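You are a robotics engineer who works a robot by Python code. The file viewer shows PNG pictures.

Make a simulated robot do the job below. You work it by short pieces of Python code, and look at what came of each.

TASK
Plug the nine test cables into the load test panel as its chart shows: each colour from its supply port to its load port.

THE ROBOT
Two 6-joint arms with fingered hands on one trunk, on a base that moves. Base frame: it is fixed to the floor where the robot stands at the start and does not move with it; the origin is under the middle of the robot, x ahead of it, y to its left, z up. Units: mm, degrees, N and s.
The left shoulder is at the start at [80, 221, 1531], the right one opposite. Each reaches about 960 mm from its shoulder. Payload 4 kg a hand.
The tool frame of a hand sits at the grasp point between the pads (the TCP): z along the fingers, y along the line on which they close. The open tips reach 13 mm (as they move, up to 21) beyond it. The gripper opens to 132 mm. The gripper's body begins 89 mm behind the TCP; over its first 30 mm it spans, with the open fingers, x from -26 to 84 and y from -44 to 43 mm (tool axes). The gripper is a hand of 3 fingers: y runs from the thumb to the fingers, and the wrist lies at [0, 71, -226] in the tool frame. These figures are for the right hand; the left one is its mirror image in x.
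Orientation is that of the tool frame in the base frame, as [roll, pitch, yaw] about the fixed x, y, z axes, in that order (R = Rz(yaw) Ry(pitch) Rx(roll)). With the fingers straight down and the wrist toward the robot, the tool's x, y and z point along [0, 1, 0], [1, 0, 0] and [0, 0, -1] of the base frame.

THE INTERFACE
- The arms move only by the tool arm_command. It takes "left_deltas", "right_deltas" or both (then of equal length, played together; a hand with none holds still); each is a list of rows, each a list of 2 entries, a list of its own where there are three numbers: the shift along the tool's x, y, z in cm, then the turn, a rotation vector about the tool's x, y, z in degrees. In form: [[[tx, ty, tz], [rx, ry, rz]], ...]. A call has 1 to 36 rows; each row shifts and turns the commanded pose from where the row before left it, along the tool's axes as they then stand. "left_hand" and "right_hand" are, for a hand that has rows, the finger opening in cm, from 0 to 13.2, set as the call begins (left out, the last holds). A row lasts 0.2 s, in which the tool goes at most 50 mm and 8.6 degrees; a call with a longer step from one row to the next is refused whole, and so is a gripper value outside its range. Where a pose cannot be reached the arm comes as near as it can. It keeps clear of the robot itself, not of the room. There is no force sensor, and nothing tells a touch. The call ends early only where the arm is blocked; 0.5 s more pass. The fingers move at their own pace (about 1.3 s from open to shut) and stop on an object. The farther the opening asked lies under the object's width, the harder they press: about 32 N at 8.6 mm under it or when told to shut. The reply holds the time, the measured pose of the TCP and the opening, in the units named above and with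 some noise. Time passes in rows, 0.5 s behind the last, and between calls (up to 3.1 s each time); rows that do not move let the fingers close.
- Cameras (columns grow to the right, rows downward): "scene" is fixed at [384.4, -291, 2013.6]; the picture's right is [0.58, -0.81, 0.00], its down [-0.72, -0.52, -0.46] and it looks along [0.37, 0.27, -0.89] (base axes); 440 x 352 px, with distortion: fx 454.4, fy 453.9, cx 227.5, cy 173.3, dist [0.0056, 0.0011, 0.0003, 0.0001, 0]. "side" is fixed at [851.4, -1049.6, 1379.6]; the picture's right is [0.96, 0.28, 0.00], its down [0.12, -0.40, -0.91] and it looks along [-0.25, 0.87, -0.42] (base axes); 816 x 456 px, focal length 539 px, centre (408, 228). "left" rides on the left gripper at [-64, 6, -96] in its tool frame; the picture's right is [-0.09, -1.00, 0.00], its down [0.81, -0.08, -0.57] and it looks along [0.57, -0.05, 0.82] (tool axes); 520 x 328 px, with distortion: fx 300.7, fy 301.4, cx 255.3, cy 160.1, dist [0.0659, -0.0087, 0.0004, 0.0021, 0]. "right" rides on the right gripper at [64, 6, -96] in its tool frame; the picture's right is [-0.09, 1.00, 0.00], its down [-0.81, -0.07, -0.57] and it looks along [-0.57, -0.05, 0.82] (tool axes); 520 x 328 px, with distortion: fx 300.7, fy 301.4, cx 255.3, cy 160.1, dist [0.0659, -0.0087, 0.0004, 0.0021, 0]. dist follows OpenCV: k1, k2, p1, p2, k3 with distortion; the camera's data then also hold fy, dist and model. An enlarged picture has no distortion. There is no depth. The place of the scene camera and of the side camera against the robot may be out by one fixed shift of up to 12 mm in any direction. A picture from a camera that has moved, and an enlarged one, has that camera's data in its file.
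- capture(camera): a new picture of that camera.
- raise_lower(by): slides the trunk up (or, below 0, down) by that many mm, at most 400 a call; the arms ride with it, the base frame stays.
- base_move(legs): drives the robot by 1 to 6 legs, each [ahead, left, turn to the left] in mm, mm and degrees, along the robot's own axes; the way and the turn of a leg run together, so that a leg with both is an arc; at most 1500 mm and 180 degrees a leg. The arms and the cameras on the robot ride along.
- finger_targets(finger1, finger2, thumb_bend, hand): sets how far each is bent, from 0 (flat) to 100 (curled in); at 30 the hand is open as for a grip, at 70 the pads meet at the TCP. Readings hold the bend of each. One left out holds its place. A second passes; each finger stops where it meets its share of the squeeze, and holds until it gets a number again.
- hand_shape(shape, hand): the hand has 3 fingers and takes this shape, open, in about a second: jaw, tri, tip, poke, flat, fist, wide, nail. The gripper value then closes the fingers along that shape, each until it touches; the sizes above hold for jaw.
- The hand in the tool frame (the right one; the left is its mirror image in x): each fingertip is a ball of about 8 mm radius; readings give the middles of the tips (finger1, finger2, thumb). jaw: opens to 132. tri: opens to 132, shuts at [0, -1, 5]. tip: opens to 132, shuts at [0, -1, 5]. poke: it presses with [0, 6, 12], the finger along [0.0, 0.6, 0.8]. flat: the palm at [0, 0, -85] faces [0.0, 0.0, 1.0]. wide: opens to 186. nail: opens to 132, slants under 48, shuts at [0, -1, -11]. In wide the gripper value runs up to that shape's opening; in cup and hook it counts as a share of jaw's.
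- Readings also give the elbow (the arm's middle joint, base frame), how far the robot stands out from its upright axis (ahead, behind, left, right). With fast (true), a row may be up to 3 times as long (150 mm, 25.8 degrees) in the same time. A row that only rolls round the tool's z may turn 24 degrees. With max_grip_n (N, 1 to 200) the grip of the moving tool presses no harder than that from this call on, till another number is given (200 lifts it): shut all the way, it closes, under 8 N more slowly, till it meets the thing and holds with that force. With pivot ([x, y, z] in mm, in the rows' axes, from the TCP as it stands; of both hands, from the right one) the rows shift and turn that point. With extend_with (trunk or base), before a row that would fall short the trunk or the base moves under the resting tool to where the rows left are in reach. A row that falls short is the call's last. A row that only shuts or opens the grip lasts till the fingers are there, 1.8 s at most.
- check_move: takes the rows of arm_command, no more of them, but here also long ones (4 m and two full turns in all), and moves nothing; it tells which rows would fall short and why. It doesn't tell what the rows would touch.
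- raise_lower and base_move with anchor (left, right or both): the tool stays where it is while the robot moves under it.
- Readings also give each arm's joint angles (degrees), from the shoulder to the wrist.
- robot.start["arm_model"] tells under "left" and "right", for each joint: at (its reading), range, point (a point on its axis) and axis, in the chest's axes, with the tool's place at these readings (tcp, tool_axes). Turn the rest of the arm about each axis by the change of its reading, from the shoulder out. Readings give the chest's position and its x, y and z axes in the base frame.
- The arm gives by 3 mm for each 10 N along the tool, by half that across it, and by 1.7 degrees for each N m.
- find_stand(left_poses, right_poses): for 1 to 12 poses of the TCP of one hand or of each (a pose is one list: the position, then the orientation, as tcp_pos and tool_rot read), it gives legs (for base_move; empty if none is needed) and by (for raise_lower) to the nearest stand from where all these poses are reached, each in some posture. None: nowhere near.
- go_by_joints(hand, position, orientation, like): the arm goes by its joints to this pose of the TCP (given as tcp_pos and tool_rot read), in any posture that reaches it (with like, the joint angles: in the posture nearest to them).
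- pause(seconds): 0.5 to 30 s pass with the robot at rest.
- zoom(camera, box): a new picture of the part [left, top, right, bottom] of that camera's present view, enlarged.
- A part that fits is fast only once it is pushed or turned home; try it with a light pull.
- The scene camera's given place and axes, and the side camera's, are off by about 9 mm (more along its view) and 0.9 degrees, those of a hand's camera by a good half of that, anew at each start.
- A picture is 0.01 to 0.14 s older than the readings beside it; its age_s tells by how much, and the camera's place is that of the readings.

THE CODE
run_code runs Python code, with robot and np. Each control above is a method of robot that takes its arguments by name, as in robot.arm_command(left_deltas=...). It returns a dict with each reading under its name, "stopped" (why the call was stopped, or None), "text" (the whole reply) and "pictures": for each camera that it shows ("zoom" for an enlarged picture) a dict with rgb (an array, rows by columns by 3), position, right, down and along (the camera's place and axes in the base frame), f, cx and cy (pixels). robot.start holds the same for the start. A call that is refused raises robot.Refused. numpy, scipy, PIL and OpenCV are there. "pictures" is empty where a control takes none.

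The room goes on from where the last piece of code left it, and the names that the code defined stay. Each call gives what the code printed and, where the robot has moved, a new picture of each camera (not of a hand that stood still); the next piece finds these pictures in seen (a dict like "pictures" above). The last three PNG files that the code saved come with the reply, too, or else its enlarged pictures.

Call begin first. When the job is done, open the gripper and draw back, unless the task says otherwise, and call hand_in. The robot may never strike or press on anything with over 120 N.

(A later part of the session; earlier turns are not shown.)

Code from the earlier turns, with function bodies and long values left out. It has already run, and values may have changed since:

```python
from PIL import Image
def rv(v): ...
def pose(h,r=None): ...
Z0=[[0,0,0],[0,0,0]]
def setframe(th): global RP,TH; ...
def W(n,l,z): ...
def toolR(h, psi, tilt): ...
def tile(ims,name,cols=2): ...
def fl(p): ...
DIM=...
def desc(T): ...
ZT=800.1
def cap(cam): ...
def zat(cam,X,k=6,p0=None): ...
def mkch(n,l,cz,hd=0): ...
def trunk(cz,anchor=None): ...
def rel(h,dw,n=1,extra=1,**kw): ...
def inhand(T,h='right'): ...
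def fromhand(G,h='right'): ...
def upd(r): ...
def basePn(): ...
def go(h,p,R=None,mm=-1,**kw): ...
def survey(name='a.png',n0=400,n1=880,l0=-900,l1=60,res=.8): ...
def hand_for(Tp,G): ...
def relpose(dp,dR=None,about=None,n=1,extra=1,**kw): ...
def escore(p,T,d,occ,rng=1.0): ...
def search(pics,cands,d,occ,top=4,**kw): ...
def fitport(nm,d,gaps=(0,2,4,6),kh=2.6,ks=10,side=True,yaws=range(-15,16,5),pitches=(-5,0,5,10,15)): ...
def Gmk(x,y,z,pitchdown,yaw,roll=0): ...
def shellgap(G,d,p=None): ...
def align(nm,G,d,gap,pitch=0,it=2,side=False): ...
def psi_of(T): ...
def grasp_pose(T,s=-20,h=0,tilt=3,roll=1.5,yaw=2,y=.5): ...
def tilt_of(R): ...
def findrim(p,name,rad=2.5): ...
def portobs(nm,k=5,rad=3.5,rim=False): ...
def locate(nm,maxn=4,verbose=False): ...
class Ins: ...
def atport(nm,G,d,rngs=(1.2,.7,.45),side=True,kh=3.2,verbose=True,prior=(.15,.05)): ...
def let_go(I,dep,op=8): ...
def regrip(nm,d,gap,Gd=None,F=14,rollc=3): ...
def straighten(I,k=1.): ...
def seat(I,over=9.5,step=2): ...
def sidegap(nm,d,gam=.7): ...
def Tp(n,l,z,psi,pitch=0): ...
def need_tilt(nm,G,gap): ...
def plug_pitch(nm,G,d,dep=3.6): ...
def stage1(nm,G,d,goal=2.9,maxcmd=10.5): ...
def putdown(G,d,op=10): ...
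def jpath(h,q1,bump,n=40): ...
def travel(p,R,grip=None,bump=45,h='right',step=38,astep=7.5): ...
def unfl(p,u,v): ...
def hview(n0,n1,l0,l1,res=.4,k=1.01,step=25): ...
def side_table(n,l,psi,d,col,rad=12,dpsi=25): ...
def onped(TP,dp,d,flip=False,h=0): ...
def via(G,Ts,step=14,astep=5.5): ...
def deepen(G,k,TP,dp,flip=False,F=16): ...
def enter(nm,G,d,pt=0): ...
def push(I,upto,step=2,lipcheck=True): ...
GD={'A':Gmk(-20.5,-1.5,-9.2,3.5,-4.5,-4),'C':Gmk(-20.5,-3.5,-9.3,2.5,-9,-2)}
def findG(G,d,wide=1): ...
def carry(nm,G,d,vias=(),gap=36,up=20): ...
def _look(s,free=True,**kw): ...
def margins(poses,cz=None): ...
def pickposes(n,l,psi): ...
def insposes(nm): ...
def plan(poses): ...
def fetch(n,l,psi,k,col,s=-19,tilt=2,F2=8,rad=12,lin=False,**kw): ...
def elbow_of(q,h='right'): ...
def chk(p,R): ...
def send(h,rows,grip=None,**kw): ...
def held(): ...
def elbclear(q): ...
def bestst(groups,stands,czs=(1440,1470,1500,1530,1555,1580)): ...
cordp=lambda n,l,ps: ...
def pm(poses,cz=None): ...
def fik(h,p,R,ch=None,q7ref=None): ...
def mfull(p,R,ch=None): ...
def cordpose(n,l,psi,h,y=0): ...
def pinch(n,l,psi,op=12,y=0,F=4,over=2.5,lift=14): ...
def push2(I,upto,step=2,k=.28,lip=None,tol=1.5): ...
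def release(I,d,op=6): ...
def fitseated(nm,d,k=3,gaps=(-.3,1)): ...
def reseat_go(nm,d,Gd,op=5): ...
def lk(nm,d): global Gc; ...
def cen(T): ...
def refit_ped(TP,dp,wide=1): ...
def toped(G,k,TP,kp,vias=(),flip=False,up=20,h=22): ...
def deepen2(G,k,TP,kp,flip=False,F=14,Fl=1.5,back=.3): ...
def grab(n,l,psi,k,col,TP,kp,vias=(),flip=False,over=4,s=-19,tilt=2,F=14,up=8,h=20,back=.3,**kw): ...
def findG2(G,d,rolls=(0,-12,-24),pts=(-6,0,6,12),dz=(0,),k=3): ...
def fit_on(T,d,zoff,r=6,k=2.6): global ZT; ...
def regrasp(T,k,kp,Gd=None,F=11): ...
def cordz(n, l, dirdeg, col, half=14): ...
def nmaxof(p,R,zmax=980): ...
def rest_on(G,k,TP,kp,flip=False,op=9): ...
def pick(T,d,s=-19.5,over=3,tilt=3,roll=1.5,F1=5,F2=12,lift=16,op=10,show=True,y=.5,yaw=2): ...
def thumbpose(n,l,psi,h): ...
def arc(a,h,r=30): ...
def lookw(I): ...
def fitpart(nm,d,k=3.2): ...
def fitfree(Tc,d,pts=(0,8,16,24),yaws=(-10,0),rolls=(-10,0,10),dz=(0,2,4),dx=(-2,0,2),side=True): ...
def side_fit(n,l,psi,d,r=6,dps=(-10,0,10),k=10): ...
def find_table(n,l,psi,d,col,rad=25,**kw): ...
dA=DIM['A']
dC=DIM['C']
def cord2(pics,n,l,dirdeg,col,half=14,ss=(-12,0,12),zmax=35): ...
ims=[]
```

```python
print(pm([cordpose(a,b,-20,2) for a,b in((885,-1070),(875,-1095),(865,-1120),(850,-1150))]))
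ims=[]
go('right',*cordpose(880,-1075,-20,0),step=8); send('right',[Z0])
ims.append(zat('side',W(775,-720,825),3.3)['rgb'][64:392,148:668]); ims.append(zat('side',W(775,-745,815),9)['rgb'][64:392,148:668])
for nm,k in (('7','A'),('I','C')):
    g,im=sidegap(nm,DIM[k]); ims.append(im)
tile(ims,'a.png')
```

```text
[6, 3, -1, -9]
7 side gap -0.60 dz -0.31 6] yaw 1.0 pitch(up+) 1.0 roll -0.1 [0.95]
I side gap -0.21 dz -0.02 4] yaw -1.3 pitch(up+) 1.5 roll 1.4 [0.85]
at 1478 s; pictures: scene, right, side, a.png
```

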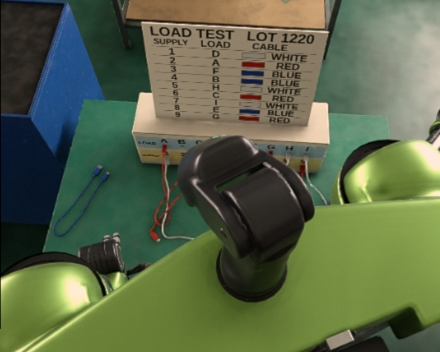

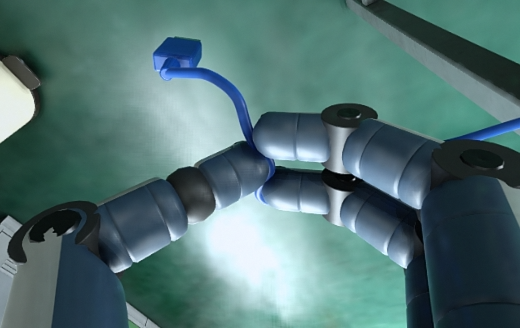

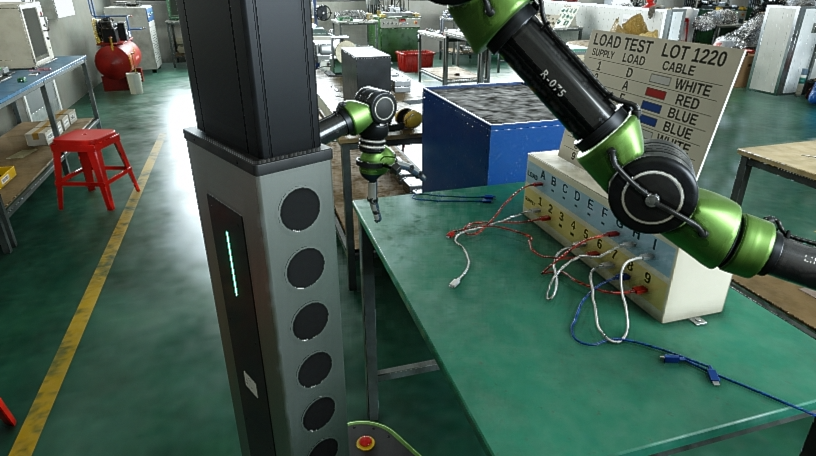

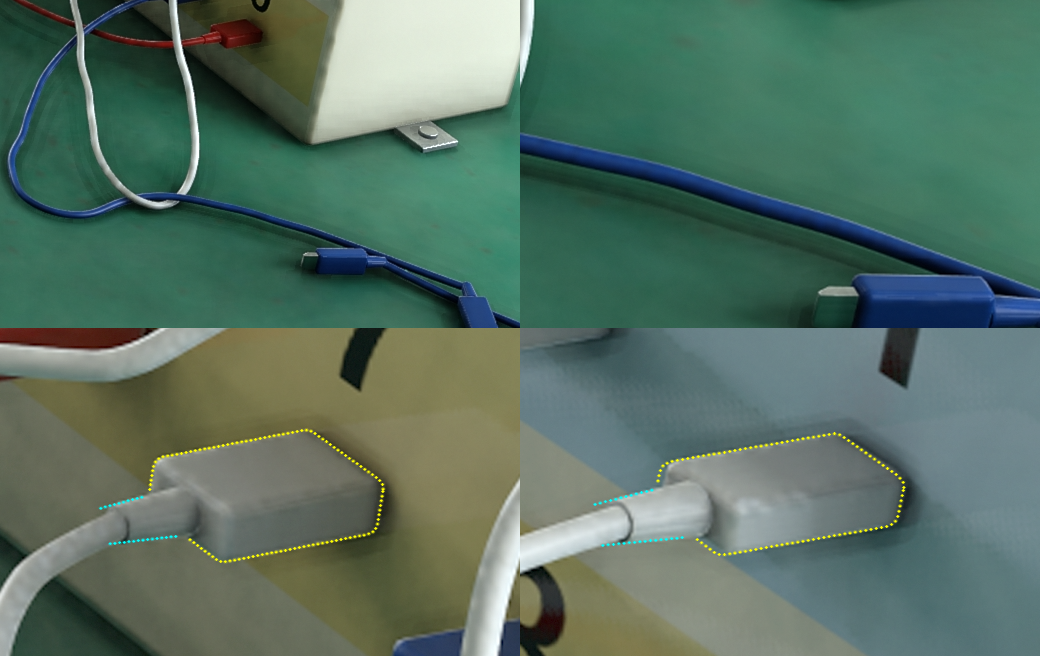

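```python
path=[(850,-1050,-20,65),(720,-1000,-20,65),(620,-900,-20,65),(570,-780,-25,65),(560,-660,-35,60),(560,-560,-50,50),(560,-560,-50,8)]
for cz in (1405,1470,1530,1575):
    print(cz,pm([cordpose(a,b,c,h) for a,b,c,h in path],cz), [round(mfull(*cordpose(a,b,c,h),mkch(262,-435,cz,7.5))) for a,b,c,h in path])
```

```text
1405 [21, 28, -15, -62, -12, -25, -18] [11, 27, 21, -6, -13, -26, -20]
1470 [15, 32, -18, -61, -2, -15, -8] [-2, 26, 18, -7, -3, -16, -9]
1530 [5, 26, -13, -55, 6, -5, 2] [-22, 20, 21, -4, 5, -6, 1]
1575 [-14, 20, -6, -48, 7, 2, 9] [-36, 13, 27, -1, 11, 1, 9]
at 1478 s; pictures: none, as the robot has not moved
```

```python
go('right',*cordpose(860,-1055,-20,65),step=12); go('right',*cordpose(760,-985,-20,65),step=12)
trunk(1480,'right')
r=upd(robot.base_move(legs=[[0.,0.,float(7.5-basePn()[2])]],anchor='right')); print(r['stopped'],basePn())
b=basePn(); dv=rv([0,0,-b[2]])@np.array([255-b[0],-435-b[1],0])
go('right',*cordpose(690,-930,-20,65),step=12)
r=upd(robot.base_move(legs=[[float(dv[0]),float(dv[1]),0.]],anchor='right')); print(r['stopped'],basePn())
trunk(1565,'right')
go('right',*cordpose(625,-860,-20,62),step=12); send('right',[Z0])
Image.fromarray(zat('side',W(700,-820,830),2.4)['rgb']).save('a.png')
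```

```text
None [ 269.83 -476.23    7.5 ]
None [ 253.45 -436.37    7.3 ]
at 1496 s; pictures: scene, right, left, side, a.png
```

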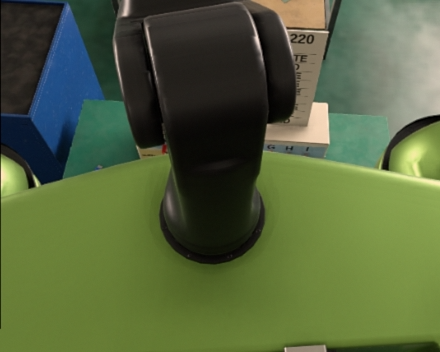

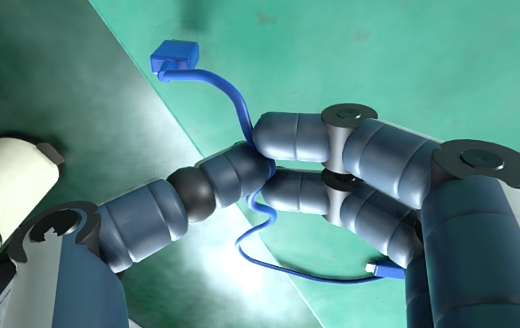

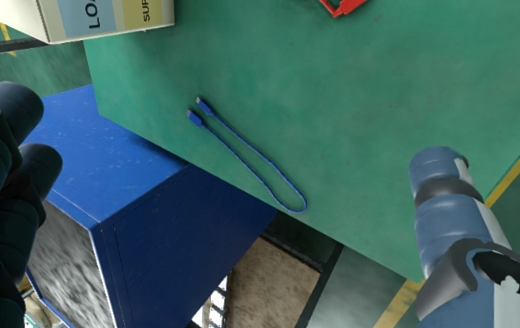

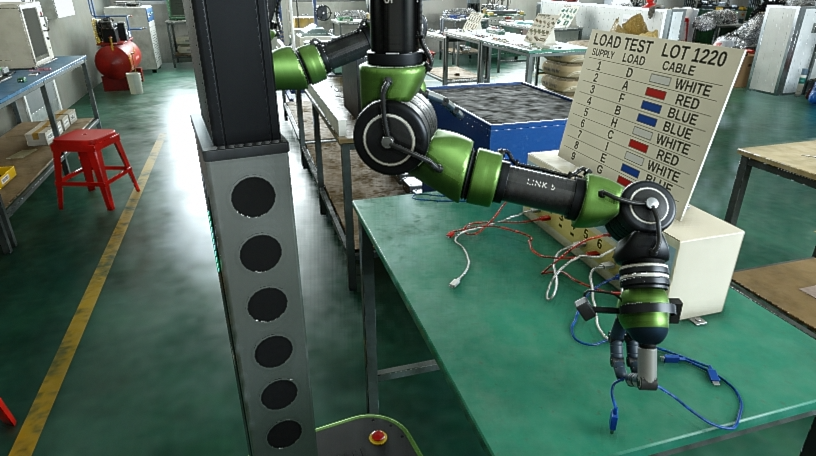

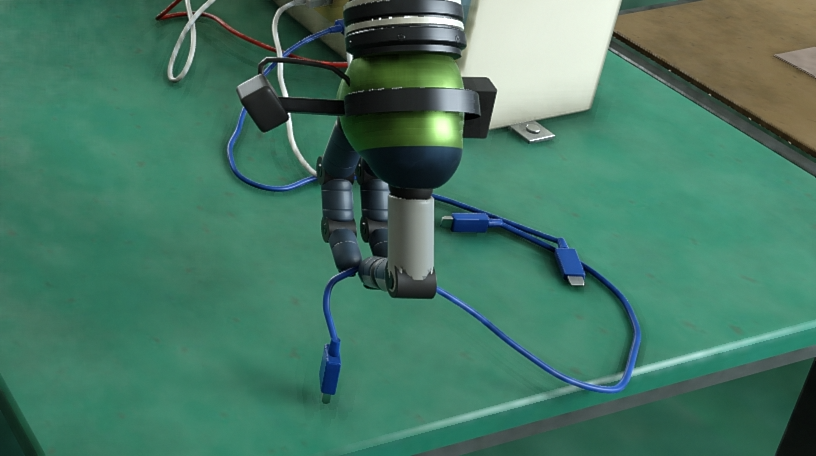

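```python
for a in ((605,-780,-22,68),(585,-680,-30,66),(575,-580,-40,64),(575,-500,-40,64)):
    go('right',*cordpose(*a),step=12,mm=-3)
send('right',[Z0])
Image.fromarray(zat('side',W(650,-680,830),1.9)['rgb']).save('a.png')
```

```text
Traceback (most recent call last):
  File "code275", line 2, in <module>
    go('right',*cordpose(*a),step=12,mm=-3)
    ~~^^^^^^^^^^^^^^^^^^^^^^^^^^^^^^^^^^^^^
  File "code33", line 12, in go
    if m<mm: raise RuntimeError('UNREACHABLE margin %.1f q %s'%(m,q.round()))
             ^^^^^^^^^^^^^^^^^^^^^^^^^^^^^^^^^^^^^^^^^^^^^^^^^^^^^^^^^^^^^^^^
RuntimeError: UNREACHABLE margin -3.8 q [ -31.   -7.    0.   86.  -10. -119.  -13.]
at 1504 s; pictures: scene, right, side
```

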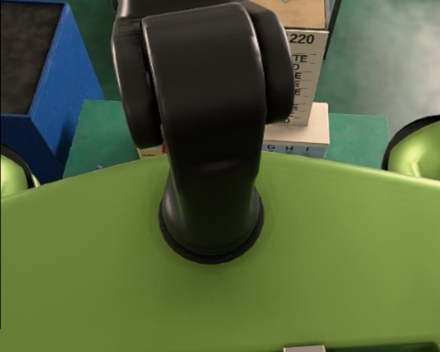

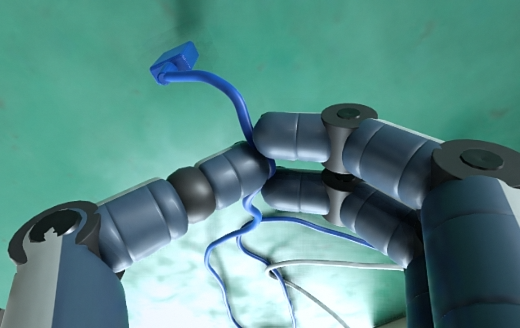

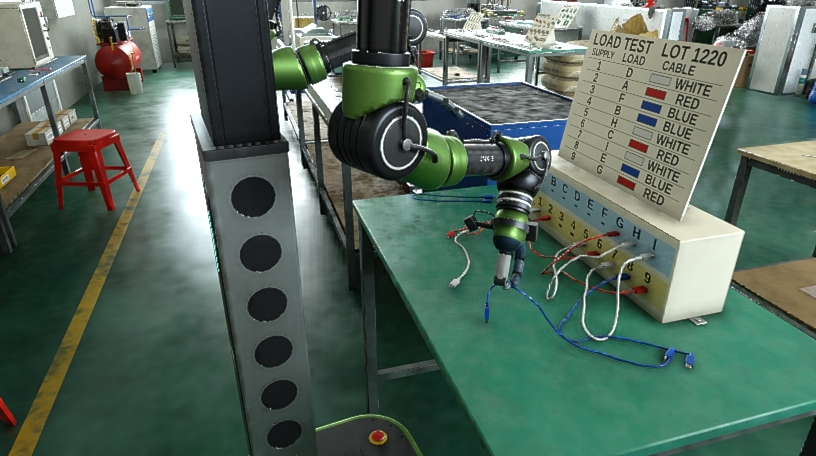

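```python
go('right',*cordpose(545,-575,15,64),step=12,astep=6); send('right',[Z0,Z0]); i0=fl(cap('right'))
go('right',*cordpose(552,-569,15,48),step=6)
go('right',*cordpose(575,-548,15,20),step=6); go('right',*cordpose(585,-540,15,8),step=6); send('right',[Z0])
tile([i0,fl(cap('right')),zat('side',W(550,-590,810),4)['rgb'][64:392,148:668]],'a.png')
```

```text
at 1512 s; pictures: scene, right, side, a.png
```

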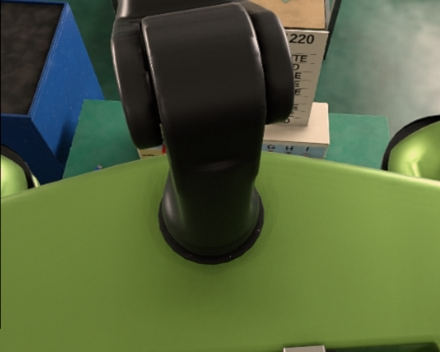

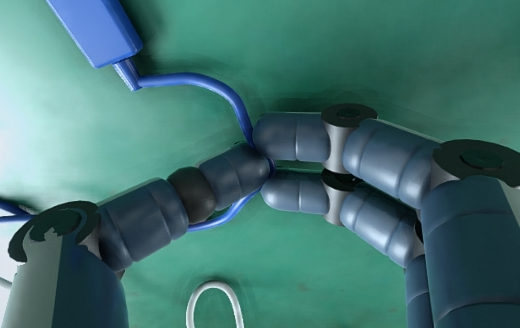

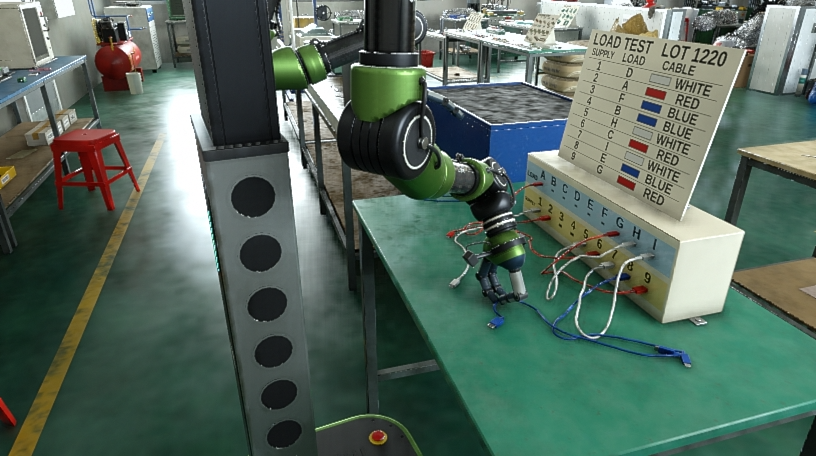

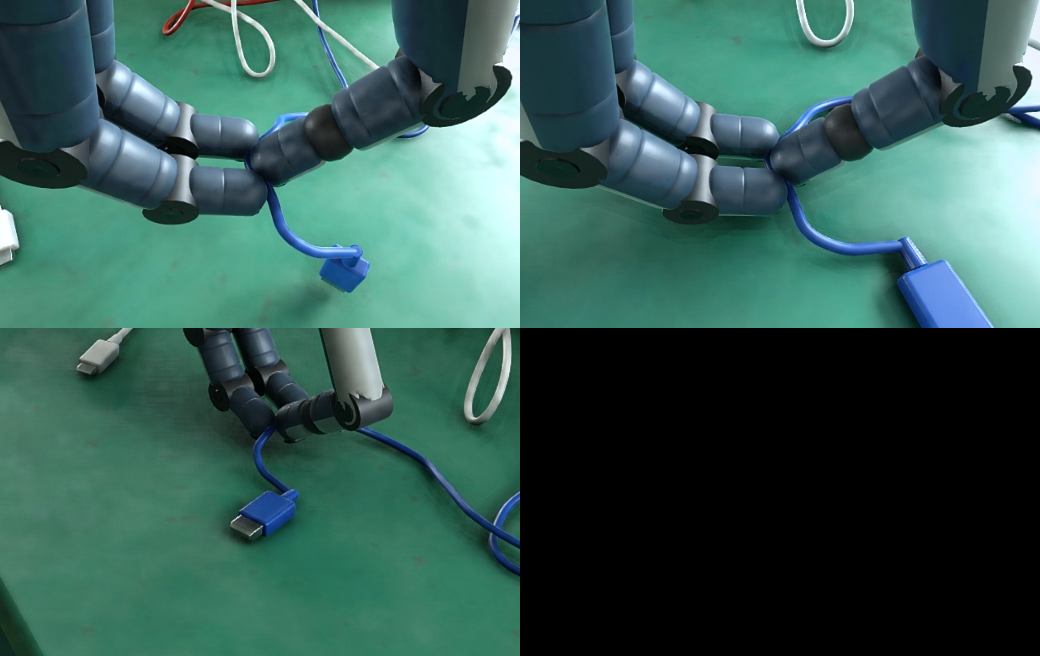

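```python
send('right',[Z0]*3,grip=30,max_grip_n=200); relpose(pose('right')[1]@np.array([0,4.,0]),n=1,extra=0); rel('right',[0,0,45],n=5)
go('right',W(600,-470,880),toolR('right',15,2),step=20,mm=-5); send('right',[Z0])
survey('a.png',420,880,-900,-330,.5)
```

```text
at 1517 s; pictures: scene, right, side, a.png
```

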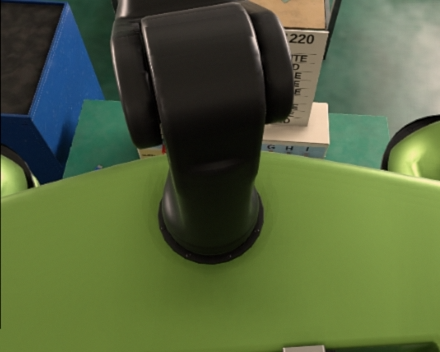

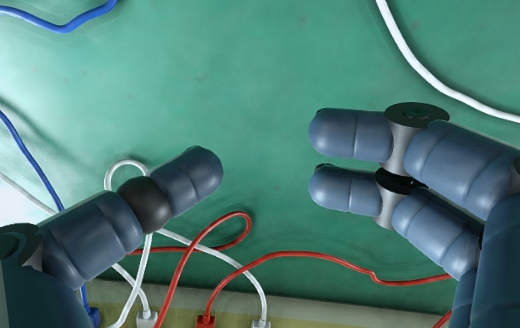

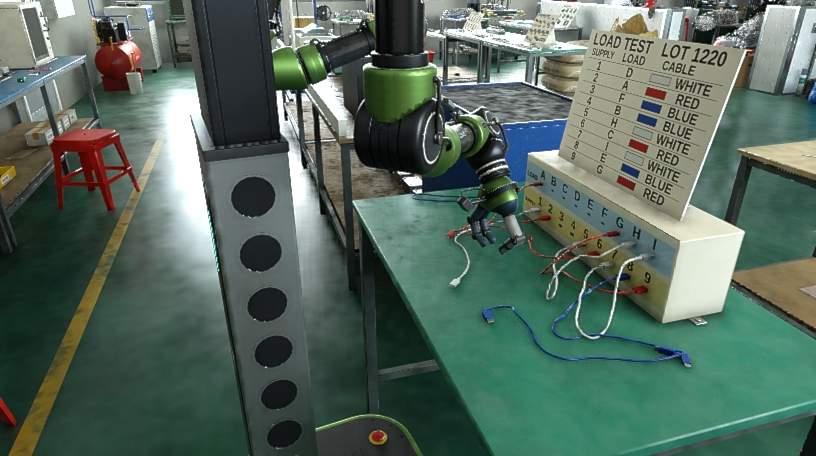

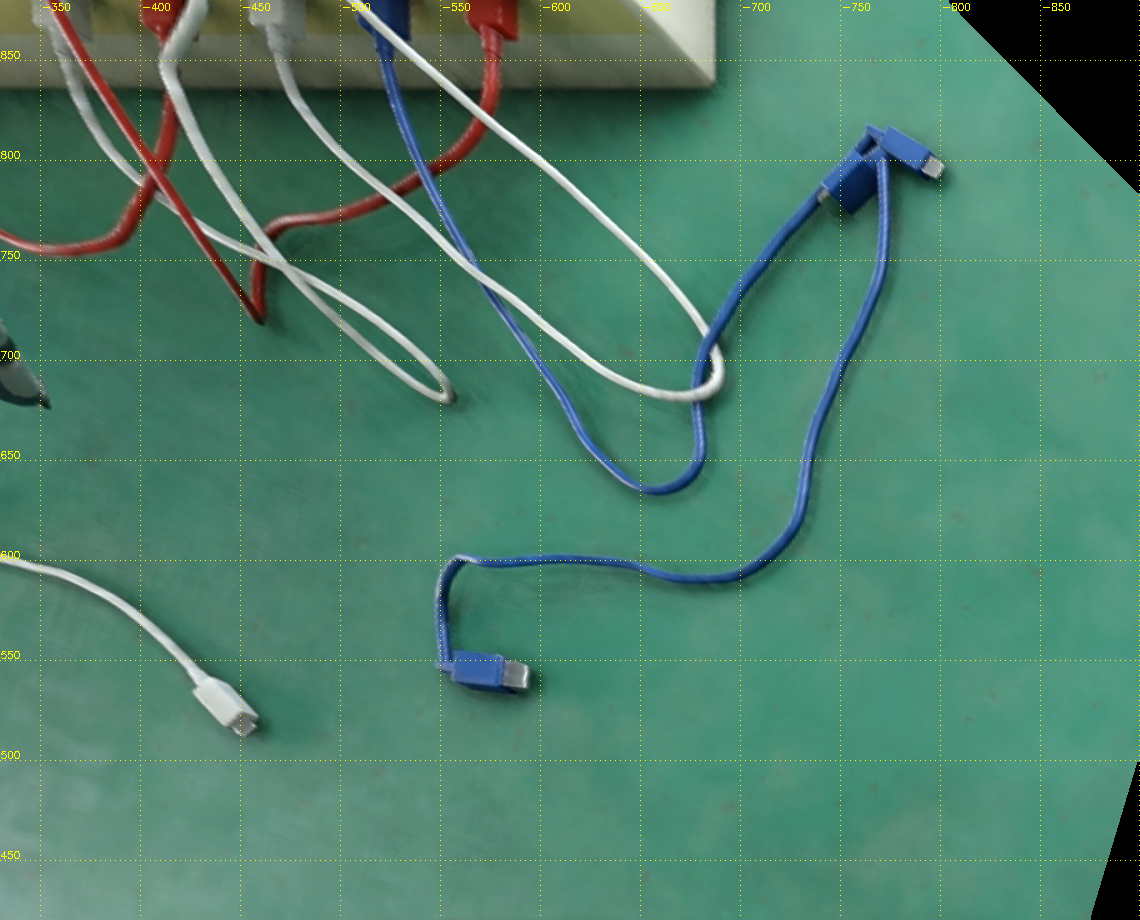

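```python
trunk(1580)
TA,ia=side_fit(544,-569,-97,dA); TP,ip=side_fit(527,-441,-135,dC)
tile([ia,ip],'a.png')
psA=psi_of(TA)
print(pm([grasp_pose(TA,-6.5,h,1.5,1.5,182,-.5) for h in (40,-4)]))
print(pm([(W(545,-560+0.4*(85-p_),820),toolR('right',p_,2)) for p_ in (60,30,0,-30,-60,-90,-120,-135)]), pm(pickposes(527,-441,48)))
```

```text
pos [ 541.66 -586.41  804.1 ] yaw -97.1 pitch(up+) 0.3 roll -0.0 [0.87]
pos [ 518.58 -451.9   803.35] yaw -137.4 pitch(up+) -0.0 roll -0.1 [0.84]
[20, 16]
[32, 30, 17, 9, 7, 11, 22, 27] [24, 29]
at 1518 s; pictures: scene, right, left, side, a.png
```

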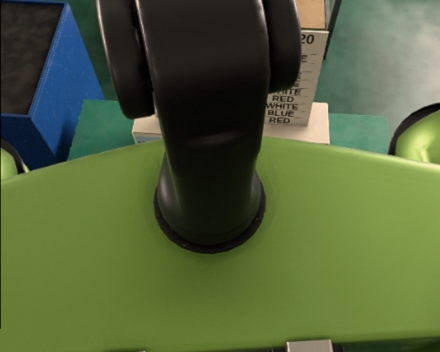

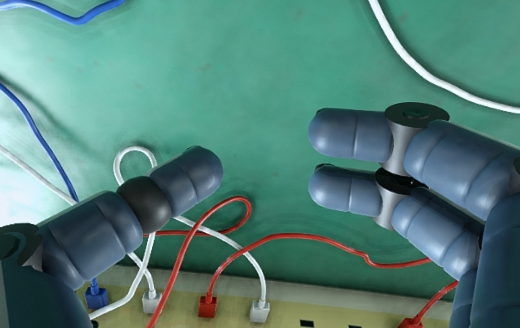

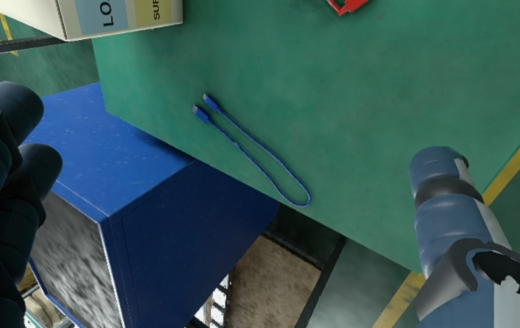

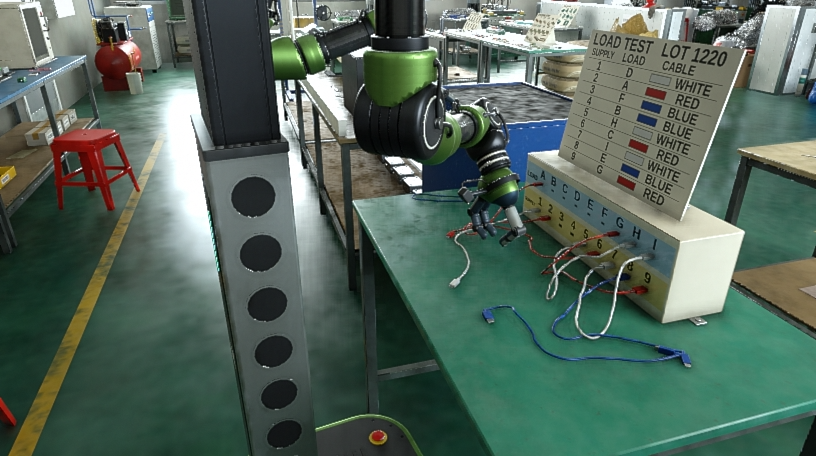

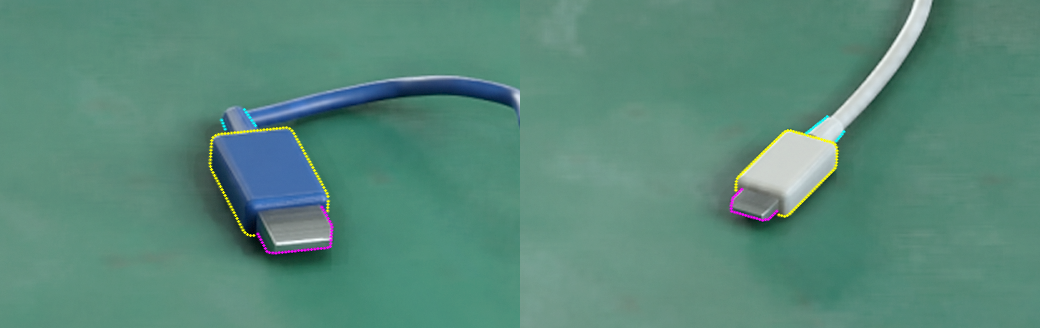

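```python
def pickflip(T,d,s=-7,op=10,F=5,over=4):
    go('right',*grasp_pose(T,s,34,1.5,1.5,181,0),grip=d['W']+op,step=20,astep=7,max_grip_n=200); send('right',[Z0])
    T,q,i0=fit_on(T,d,0,r=4.5)
    if q<.6: raise RuntimeError('poor')
    T=(T[0],RP@rv([0,0,psi_of(T)]))
    go('right',*grasp_pose(T,s,8,1.5,1.5,181,-.5),step=10); go('right',*grasp_pose(T,s,-over,1.5,1.5,181,-.5),step=4); send('right',[Z0])
    T,q,i1=fit_on(T,d,0,r=3); G=inhand(T)
    send('right',[Z0],grip=0,max_grip_n=F); send('right',[Z0]*3); rel('right',[0,0,8],n=1,extra=0) if False else rel('right',[0,0,16],n=2); send('right',[Z0])
    G,q,i2=findG(G,d); return G,q,[i0,i1,i2]
G,q,ims=pickflip(TA,dA); print(desc(fromhand(G)))
tile(ims,'a.png')
```

```text
on ped pos [ 542.59 -586.35  803.9 ] yaw -97.2 pitch(up+) 0.9 roll -0.0 [0.95] inhand [ 9.06  0.37 25.43] rot(roll,pitch,yaw in plug axes) [  4.24  -2.87 179.12]
on ped pos [ 543.55 -587.18  803.92] yaw -97.1 pitch(up+) 0.6 roll -0.0 [0.98] inhand [ 6.41  0.6  -7.06] rot(roll,pitch,yaw in plug axes) [  2.59  -2.85 178.85]
inhand [ 5.65 -0.54 -6.24] rot(roll,pitch,yaw in plug axes) [  5.21  -4.36 177.25] [0.95] w 12.3 tips [[11.7, 13.1, -10.6], [-11.8, 13.2, -10.8], [-0.2, -15.7, -13.2]]
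pos [ 542.85 -587.08  815.93] yaw -98.5 pitch(up+) 2.2 roll -1.3
at 1527 s; pictures: scene, right, side, a.png
```

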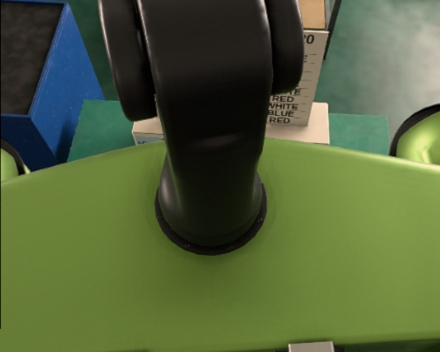

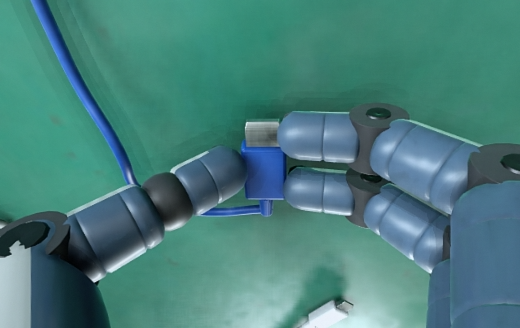

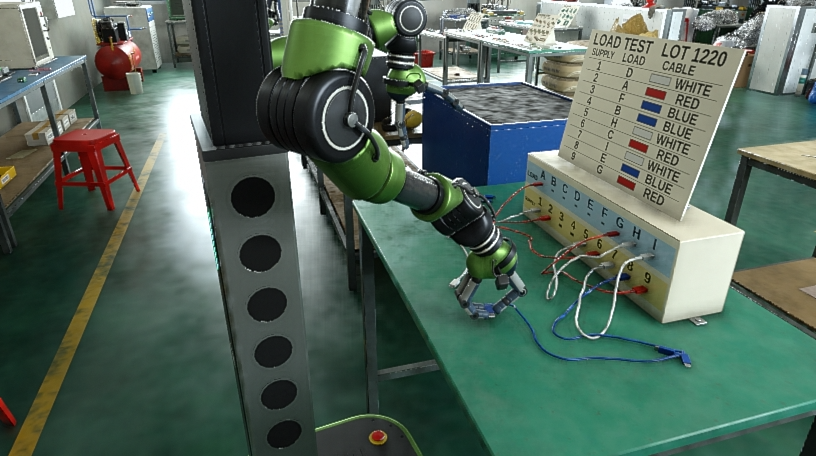

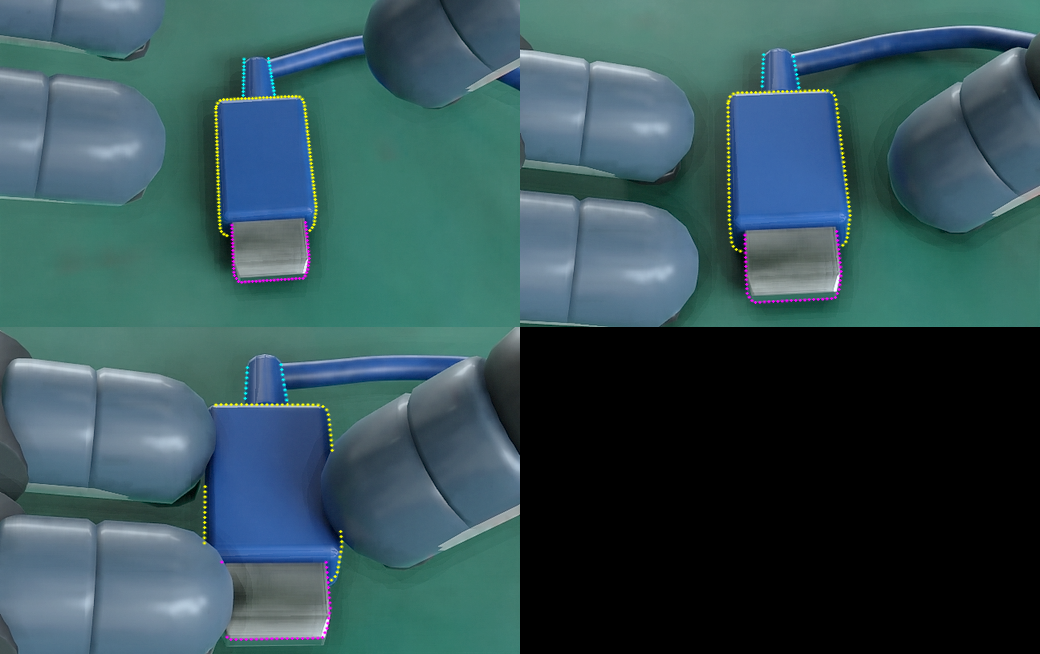

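```python
Gf=G
via(Gf,[Tp(512,-567,822,-142),Tp(499,-531,824,173),Tp(503,-492,826,128),Tp(522,-452,826,88)],step=10,astep=6)
c=TP[0]+TP[1]@[-12,0,0]; Rn=RP@rv([0,0,psi_of(TP)+180+14]); c[2]=ZT+dC['H']+dA['H']/2; Tn=(c+Rn@[12,0,0],Rn)
via(Gf,[(Tn[0]+[0,0,15],Tn[1])],step=10,astep=6); send('right',[Z0])
G,q,i1=findG(Gf,dA); TP2,ip=refit_ped(TP,dC)
tile([i1,ip,fl(cap('right')),zat('side',W(560,-540,810),2.5)['rgb'][64:392,148:668]],'a.png')
```

```text
inhand [ 6.19 -0.33 -5.49] rot(roll,pitch,yaw in plug axes) [ -0.29  -4.95 177.09] [0.97] w 11.9 tips [[11.6, 13.4, -10.7], [-11.8, 13.2, -10.8], [-0.2, -15.7, -13.2]]
ped pos [ 518.73 -451.91  803.35] yaw -137.1 pitch(up+) 0.1 roll -0.0 moved [-0.1  0.1 -0. ] [0.72] (43, 51)
at 1538 s; pictures: scene, right, side, a.png
```

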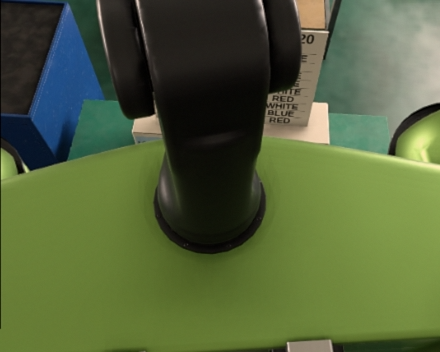

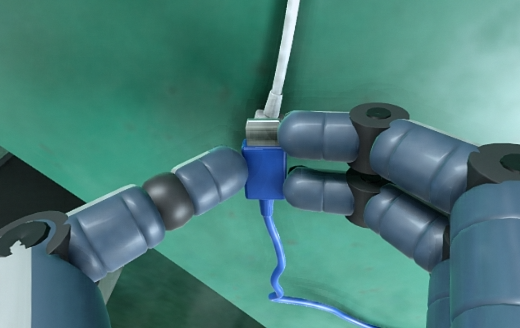

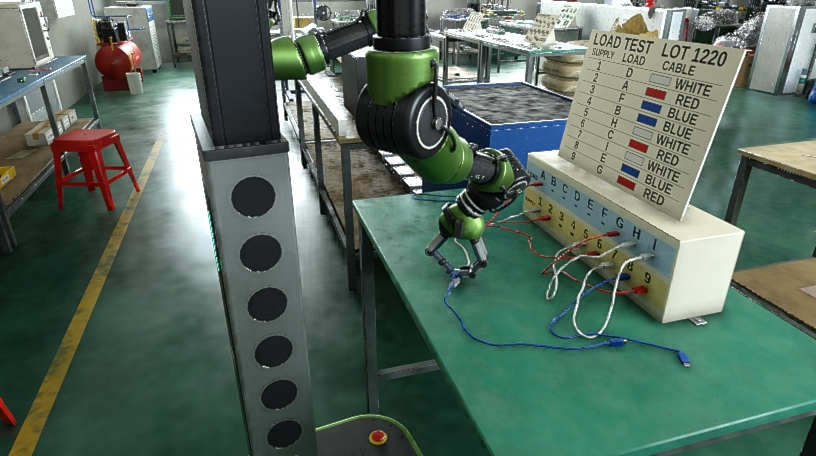

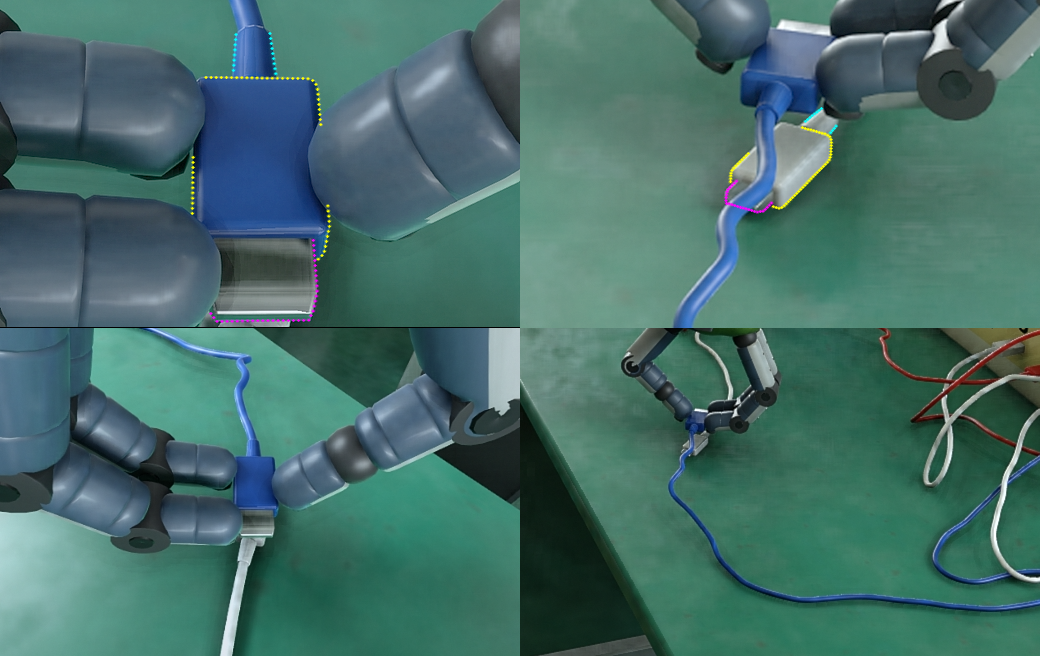

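```python
c=TP2[0]+TP2[1]@[-12,0,0]; Rn=RP@rv([0,0,psi_of(TP2)+180+10]); c[2]=ZT+dC['H']+dA['H']/2; Tn=(c+Rn@[13,0,0],Rn)
go('right',*hand_for((Tn[0]+[0,0,5],Tn[1]),G),step=6); go('right',*hand_for(Tn,G),step=2); send('right',[Z0]*2,grip=0,max_grip_n=1.5)
send('right',[Z0]*3,grip=dA['W']+10,max_grip_n=200)
T,q,i0=fit_on(Tn,dA,dC['H'],r=4.5)
tile([i0,zat('side',c,10)['rgb'][64:392,148:668]],'a.png')
```

```text
on ped pos [ 534.26 -432.63  810.6 ] yaw 62.0 pitch(up+) 0.0 roll -0.0 [0.24] inhand [ 7.26 -2.6  -6.11] rot(roll,pitch,yaw in plug axes) [   0.83    4.84 -173.54]
at 1543 s; pictures: scene, right, side, a.png
```

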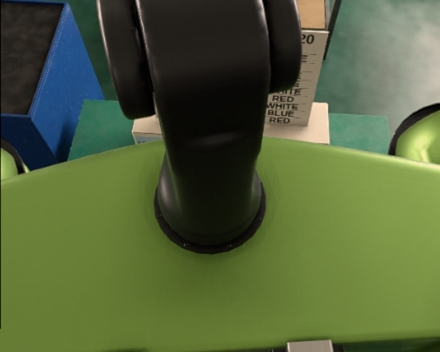

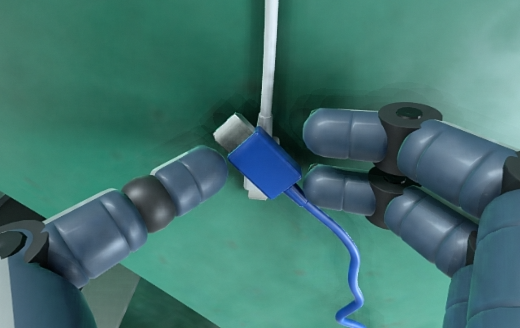

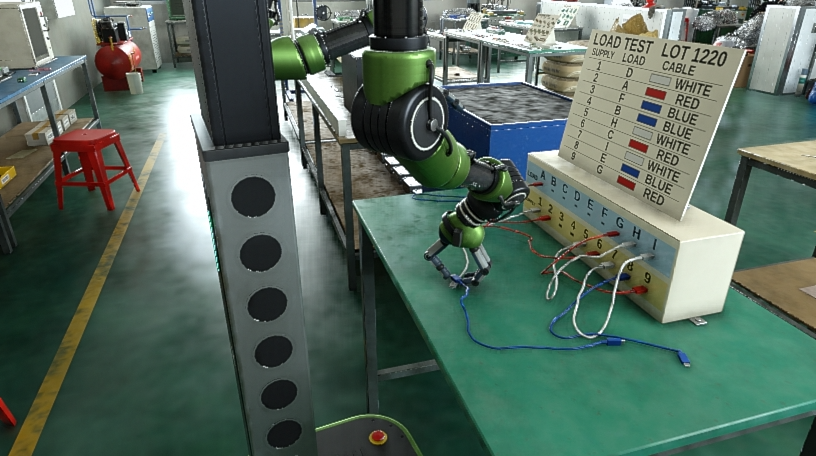

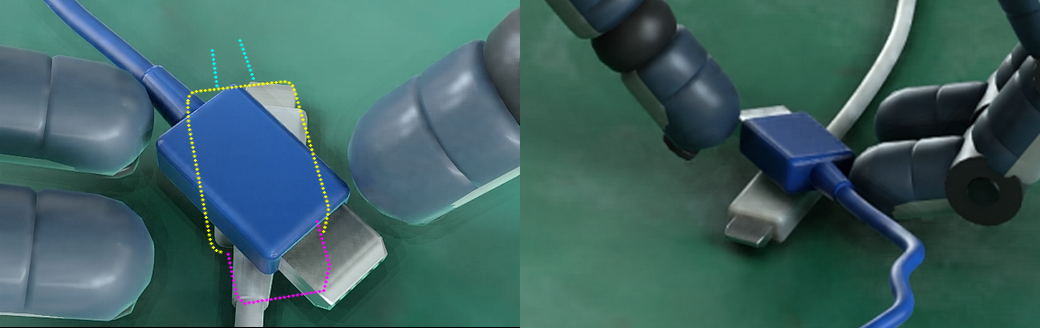

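```python
send('right',[Z0]*3,grip=38,max_grip_n=200); rel('right',[0,0,36],n=5); send('right',[Z0])
Rq=RP@rv([0,0,102]); T,q,i0=fit_on((c+Rq@[12,0,0],Rq),dA,dC['H'],r=6)
TP2,ip=refit_ped(TP2,dC)
print(pm([hand_for(T,GD['A'])]))
tile([i0,ip],'a.png')
```

```text
on ped pos [ 526.7  -433.95  810.64] yaw 118.2 pitch(up+) -0.0 roll -0.0 [0.85] inhand [ 0.33 -6.37 31.06] rot(roll,pitch,yaw in plug axes) [   2.42    3.08 -117.39]
ped pos [ 518.59 -454.01  803.35] yaw -133.7 pitch(up+) -0.1 roll -0.1 moved [ 1.5  1.4 -0. ] [0.6] (43, 68)
[12]
at 1546 s; pictures: scene, right, side, a.png
```

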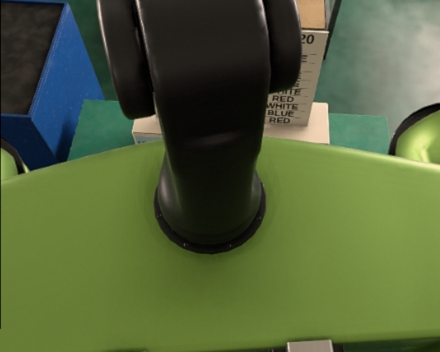

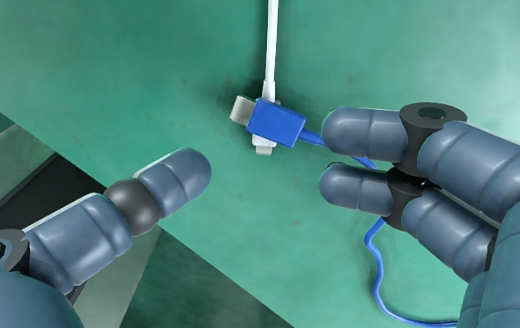

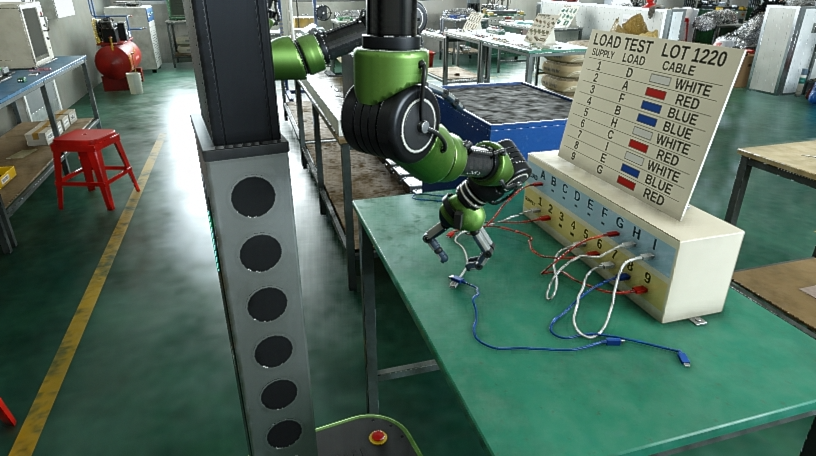

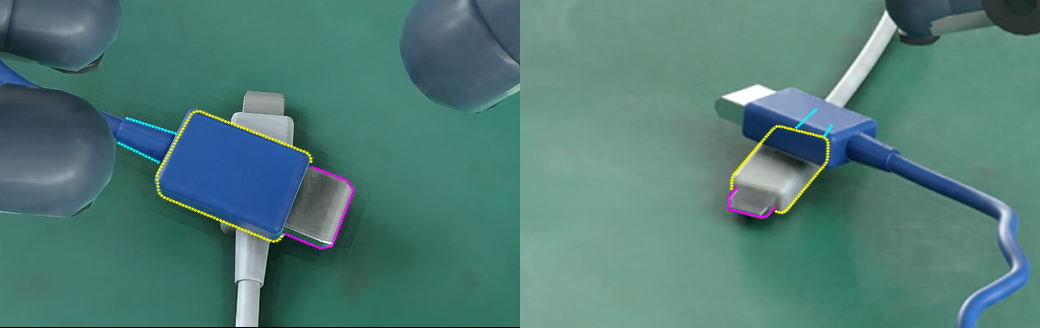

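```python
T=(T[0],RP@rv([0,0,psi_of(T)]))
Gs=Gmk(-19,-1.4,-5.3,3.5,-2,0)
p1,R1=hand_for(T,Gs); p0,R0=pose('right')
for ps_ in (-80,-30,20,70):
    go('right',W(535,-448,842),toolR('right',ps_,2),step=15,astep=8,mm=-3)
go('right',p1+[0,0,24],R1,step=15,astep=8,grip=dA['W']+10); send('right',[Z0])
T,q,i0=fit_on(T,dA,dC['H'],r=3); T=(T[0],RP@rv([0,0,psi_of(T)]))
go('right',*hand_for(T,Gs),step=4); send('right',[Z0])
T,q,i1=fit_on(T,dA,dC['H'],r=3)
tile([i0,i1],'a.png')
```

```text
on ped pos [ 528.53 -433.42  810.48] yaw 119.0 pitch(up+) -0.2 roll 0.3 [0.46] inhand [-15.89  -3.87  17.6 ] rot(roll,pitch,yaw in plug axes) [ 0.57  3.94 -1.62]
on ped pos [ 527.91 -434.86  810.47] yaw 119.1 pitch(up+) -0.3 roll 0.2 [0.48] inhand [-19.76  -0.93  -4.8 ] rot(roll,pitch,yaw in plug axes) [ 0.44  3.65 -1.98]
at 1558 s; pictures: scene, right, side, a.png
```

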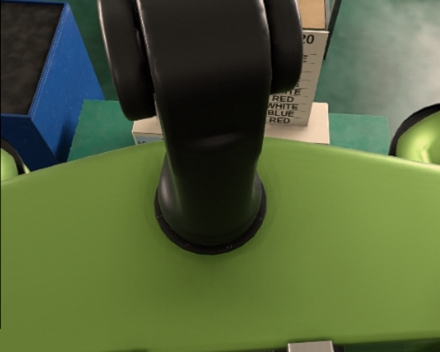

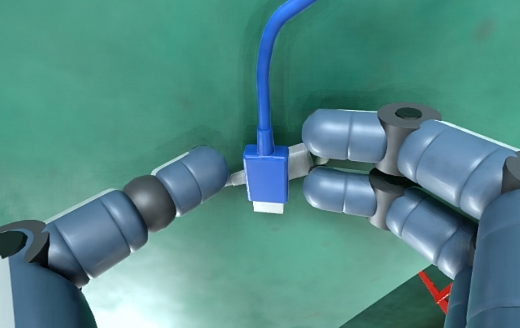

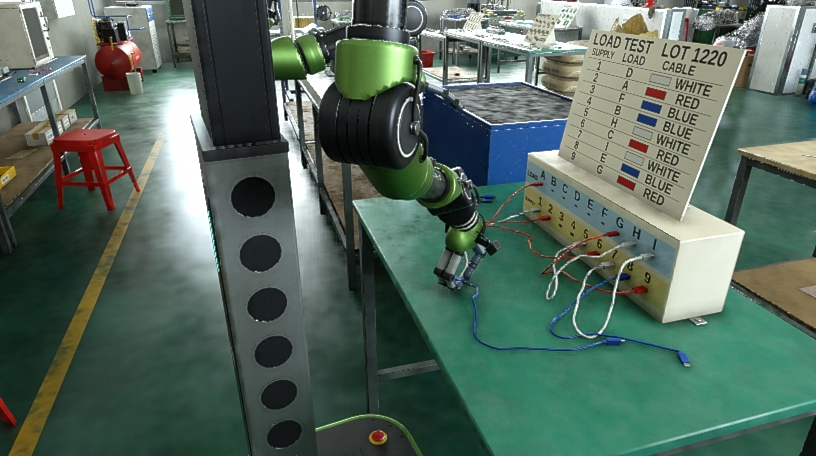

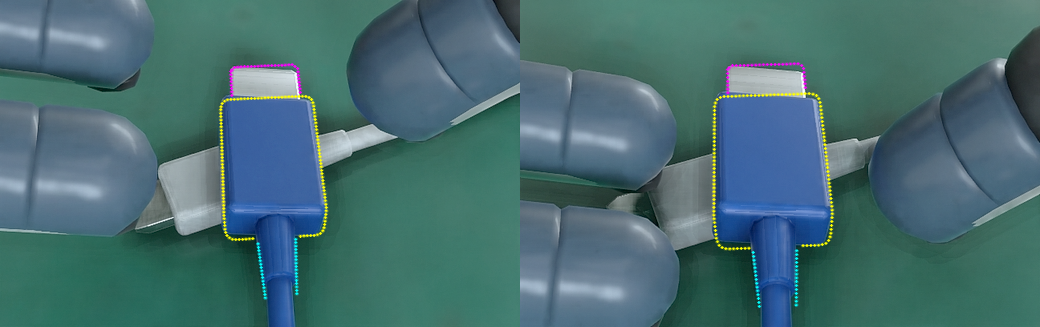

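```python
send('right',[Z0],grip=0,max_grip_n=5); send('right',[Z0]*3); G,q,i0=findG(Gmk(-19.5,-3,-5,2,-6,0),dA)
rel('right',[0,0,16],n=3); send('right',[Z0]); G,q,i1=findG(G,dA)
TP2,ip=refit_ped(TP2,dC)
tile([i0,i1,ip],'a.png')
```

```text
inhand [-19.66  -0.38  -4.52] rot(roll,pitch,yaw in plug axes) [ 4.39  5.61 -5.22] [0.96] w 10.2 tips [[11.5, 11.2, -11.3], [-12.7, 14.8, -10.9], [-0.7, -13.1, -12.6]]
inhand [-19.95  -0.41  -4.25] rot(roll,pitch,yaw in plug axes) [ 4.28  5.24 -5.42] [0.99] w 10.2 tips [[11.5, 11.2, -11.3], [-12.7, 14.8, -10.9], [-0.7, -13.1, -12.6]]
ped pos [ 518.44 -453.76  803.35] yaw -134.1 pitch(up+) -0.0 roll -0.0 moved [-0.1 -0.3 -0. ] [0.79] (35, 40)
at 1562 s; pictures: scene, right, side, a.png
```

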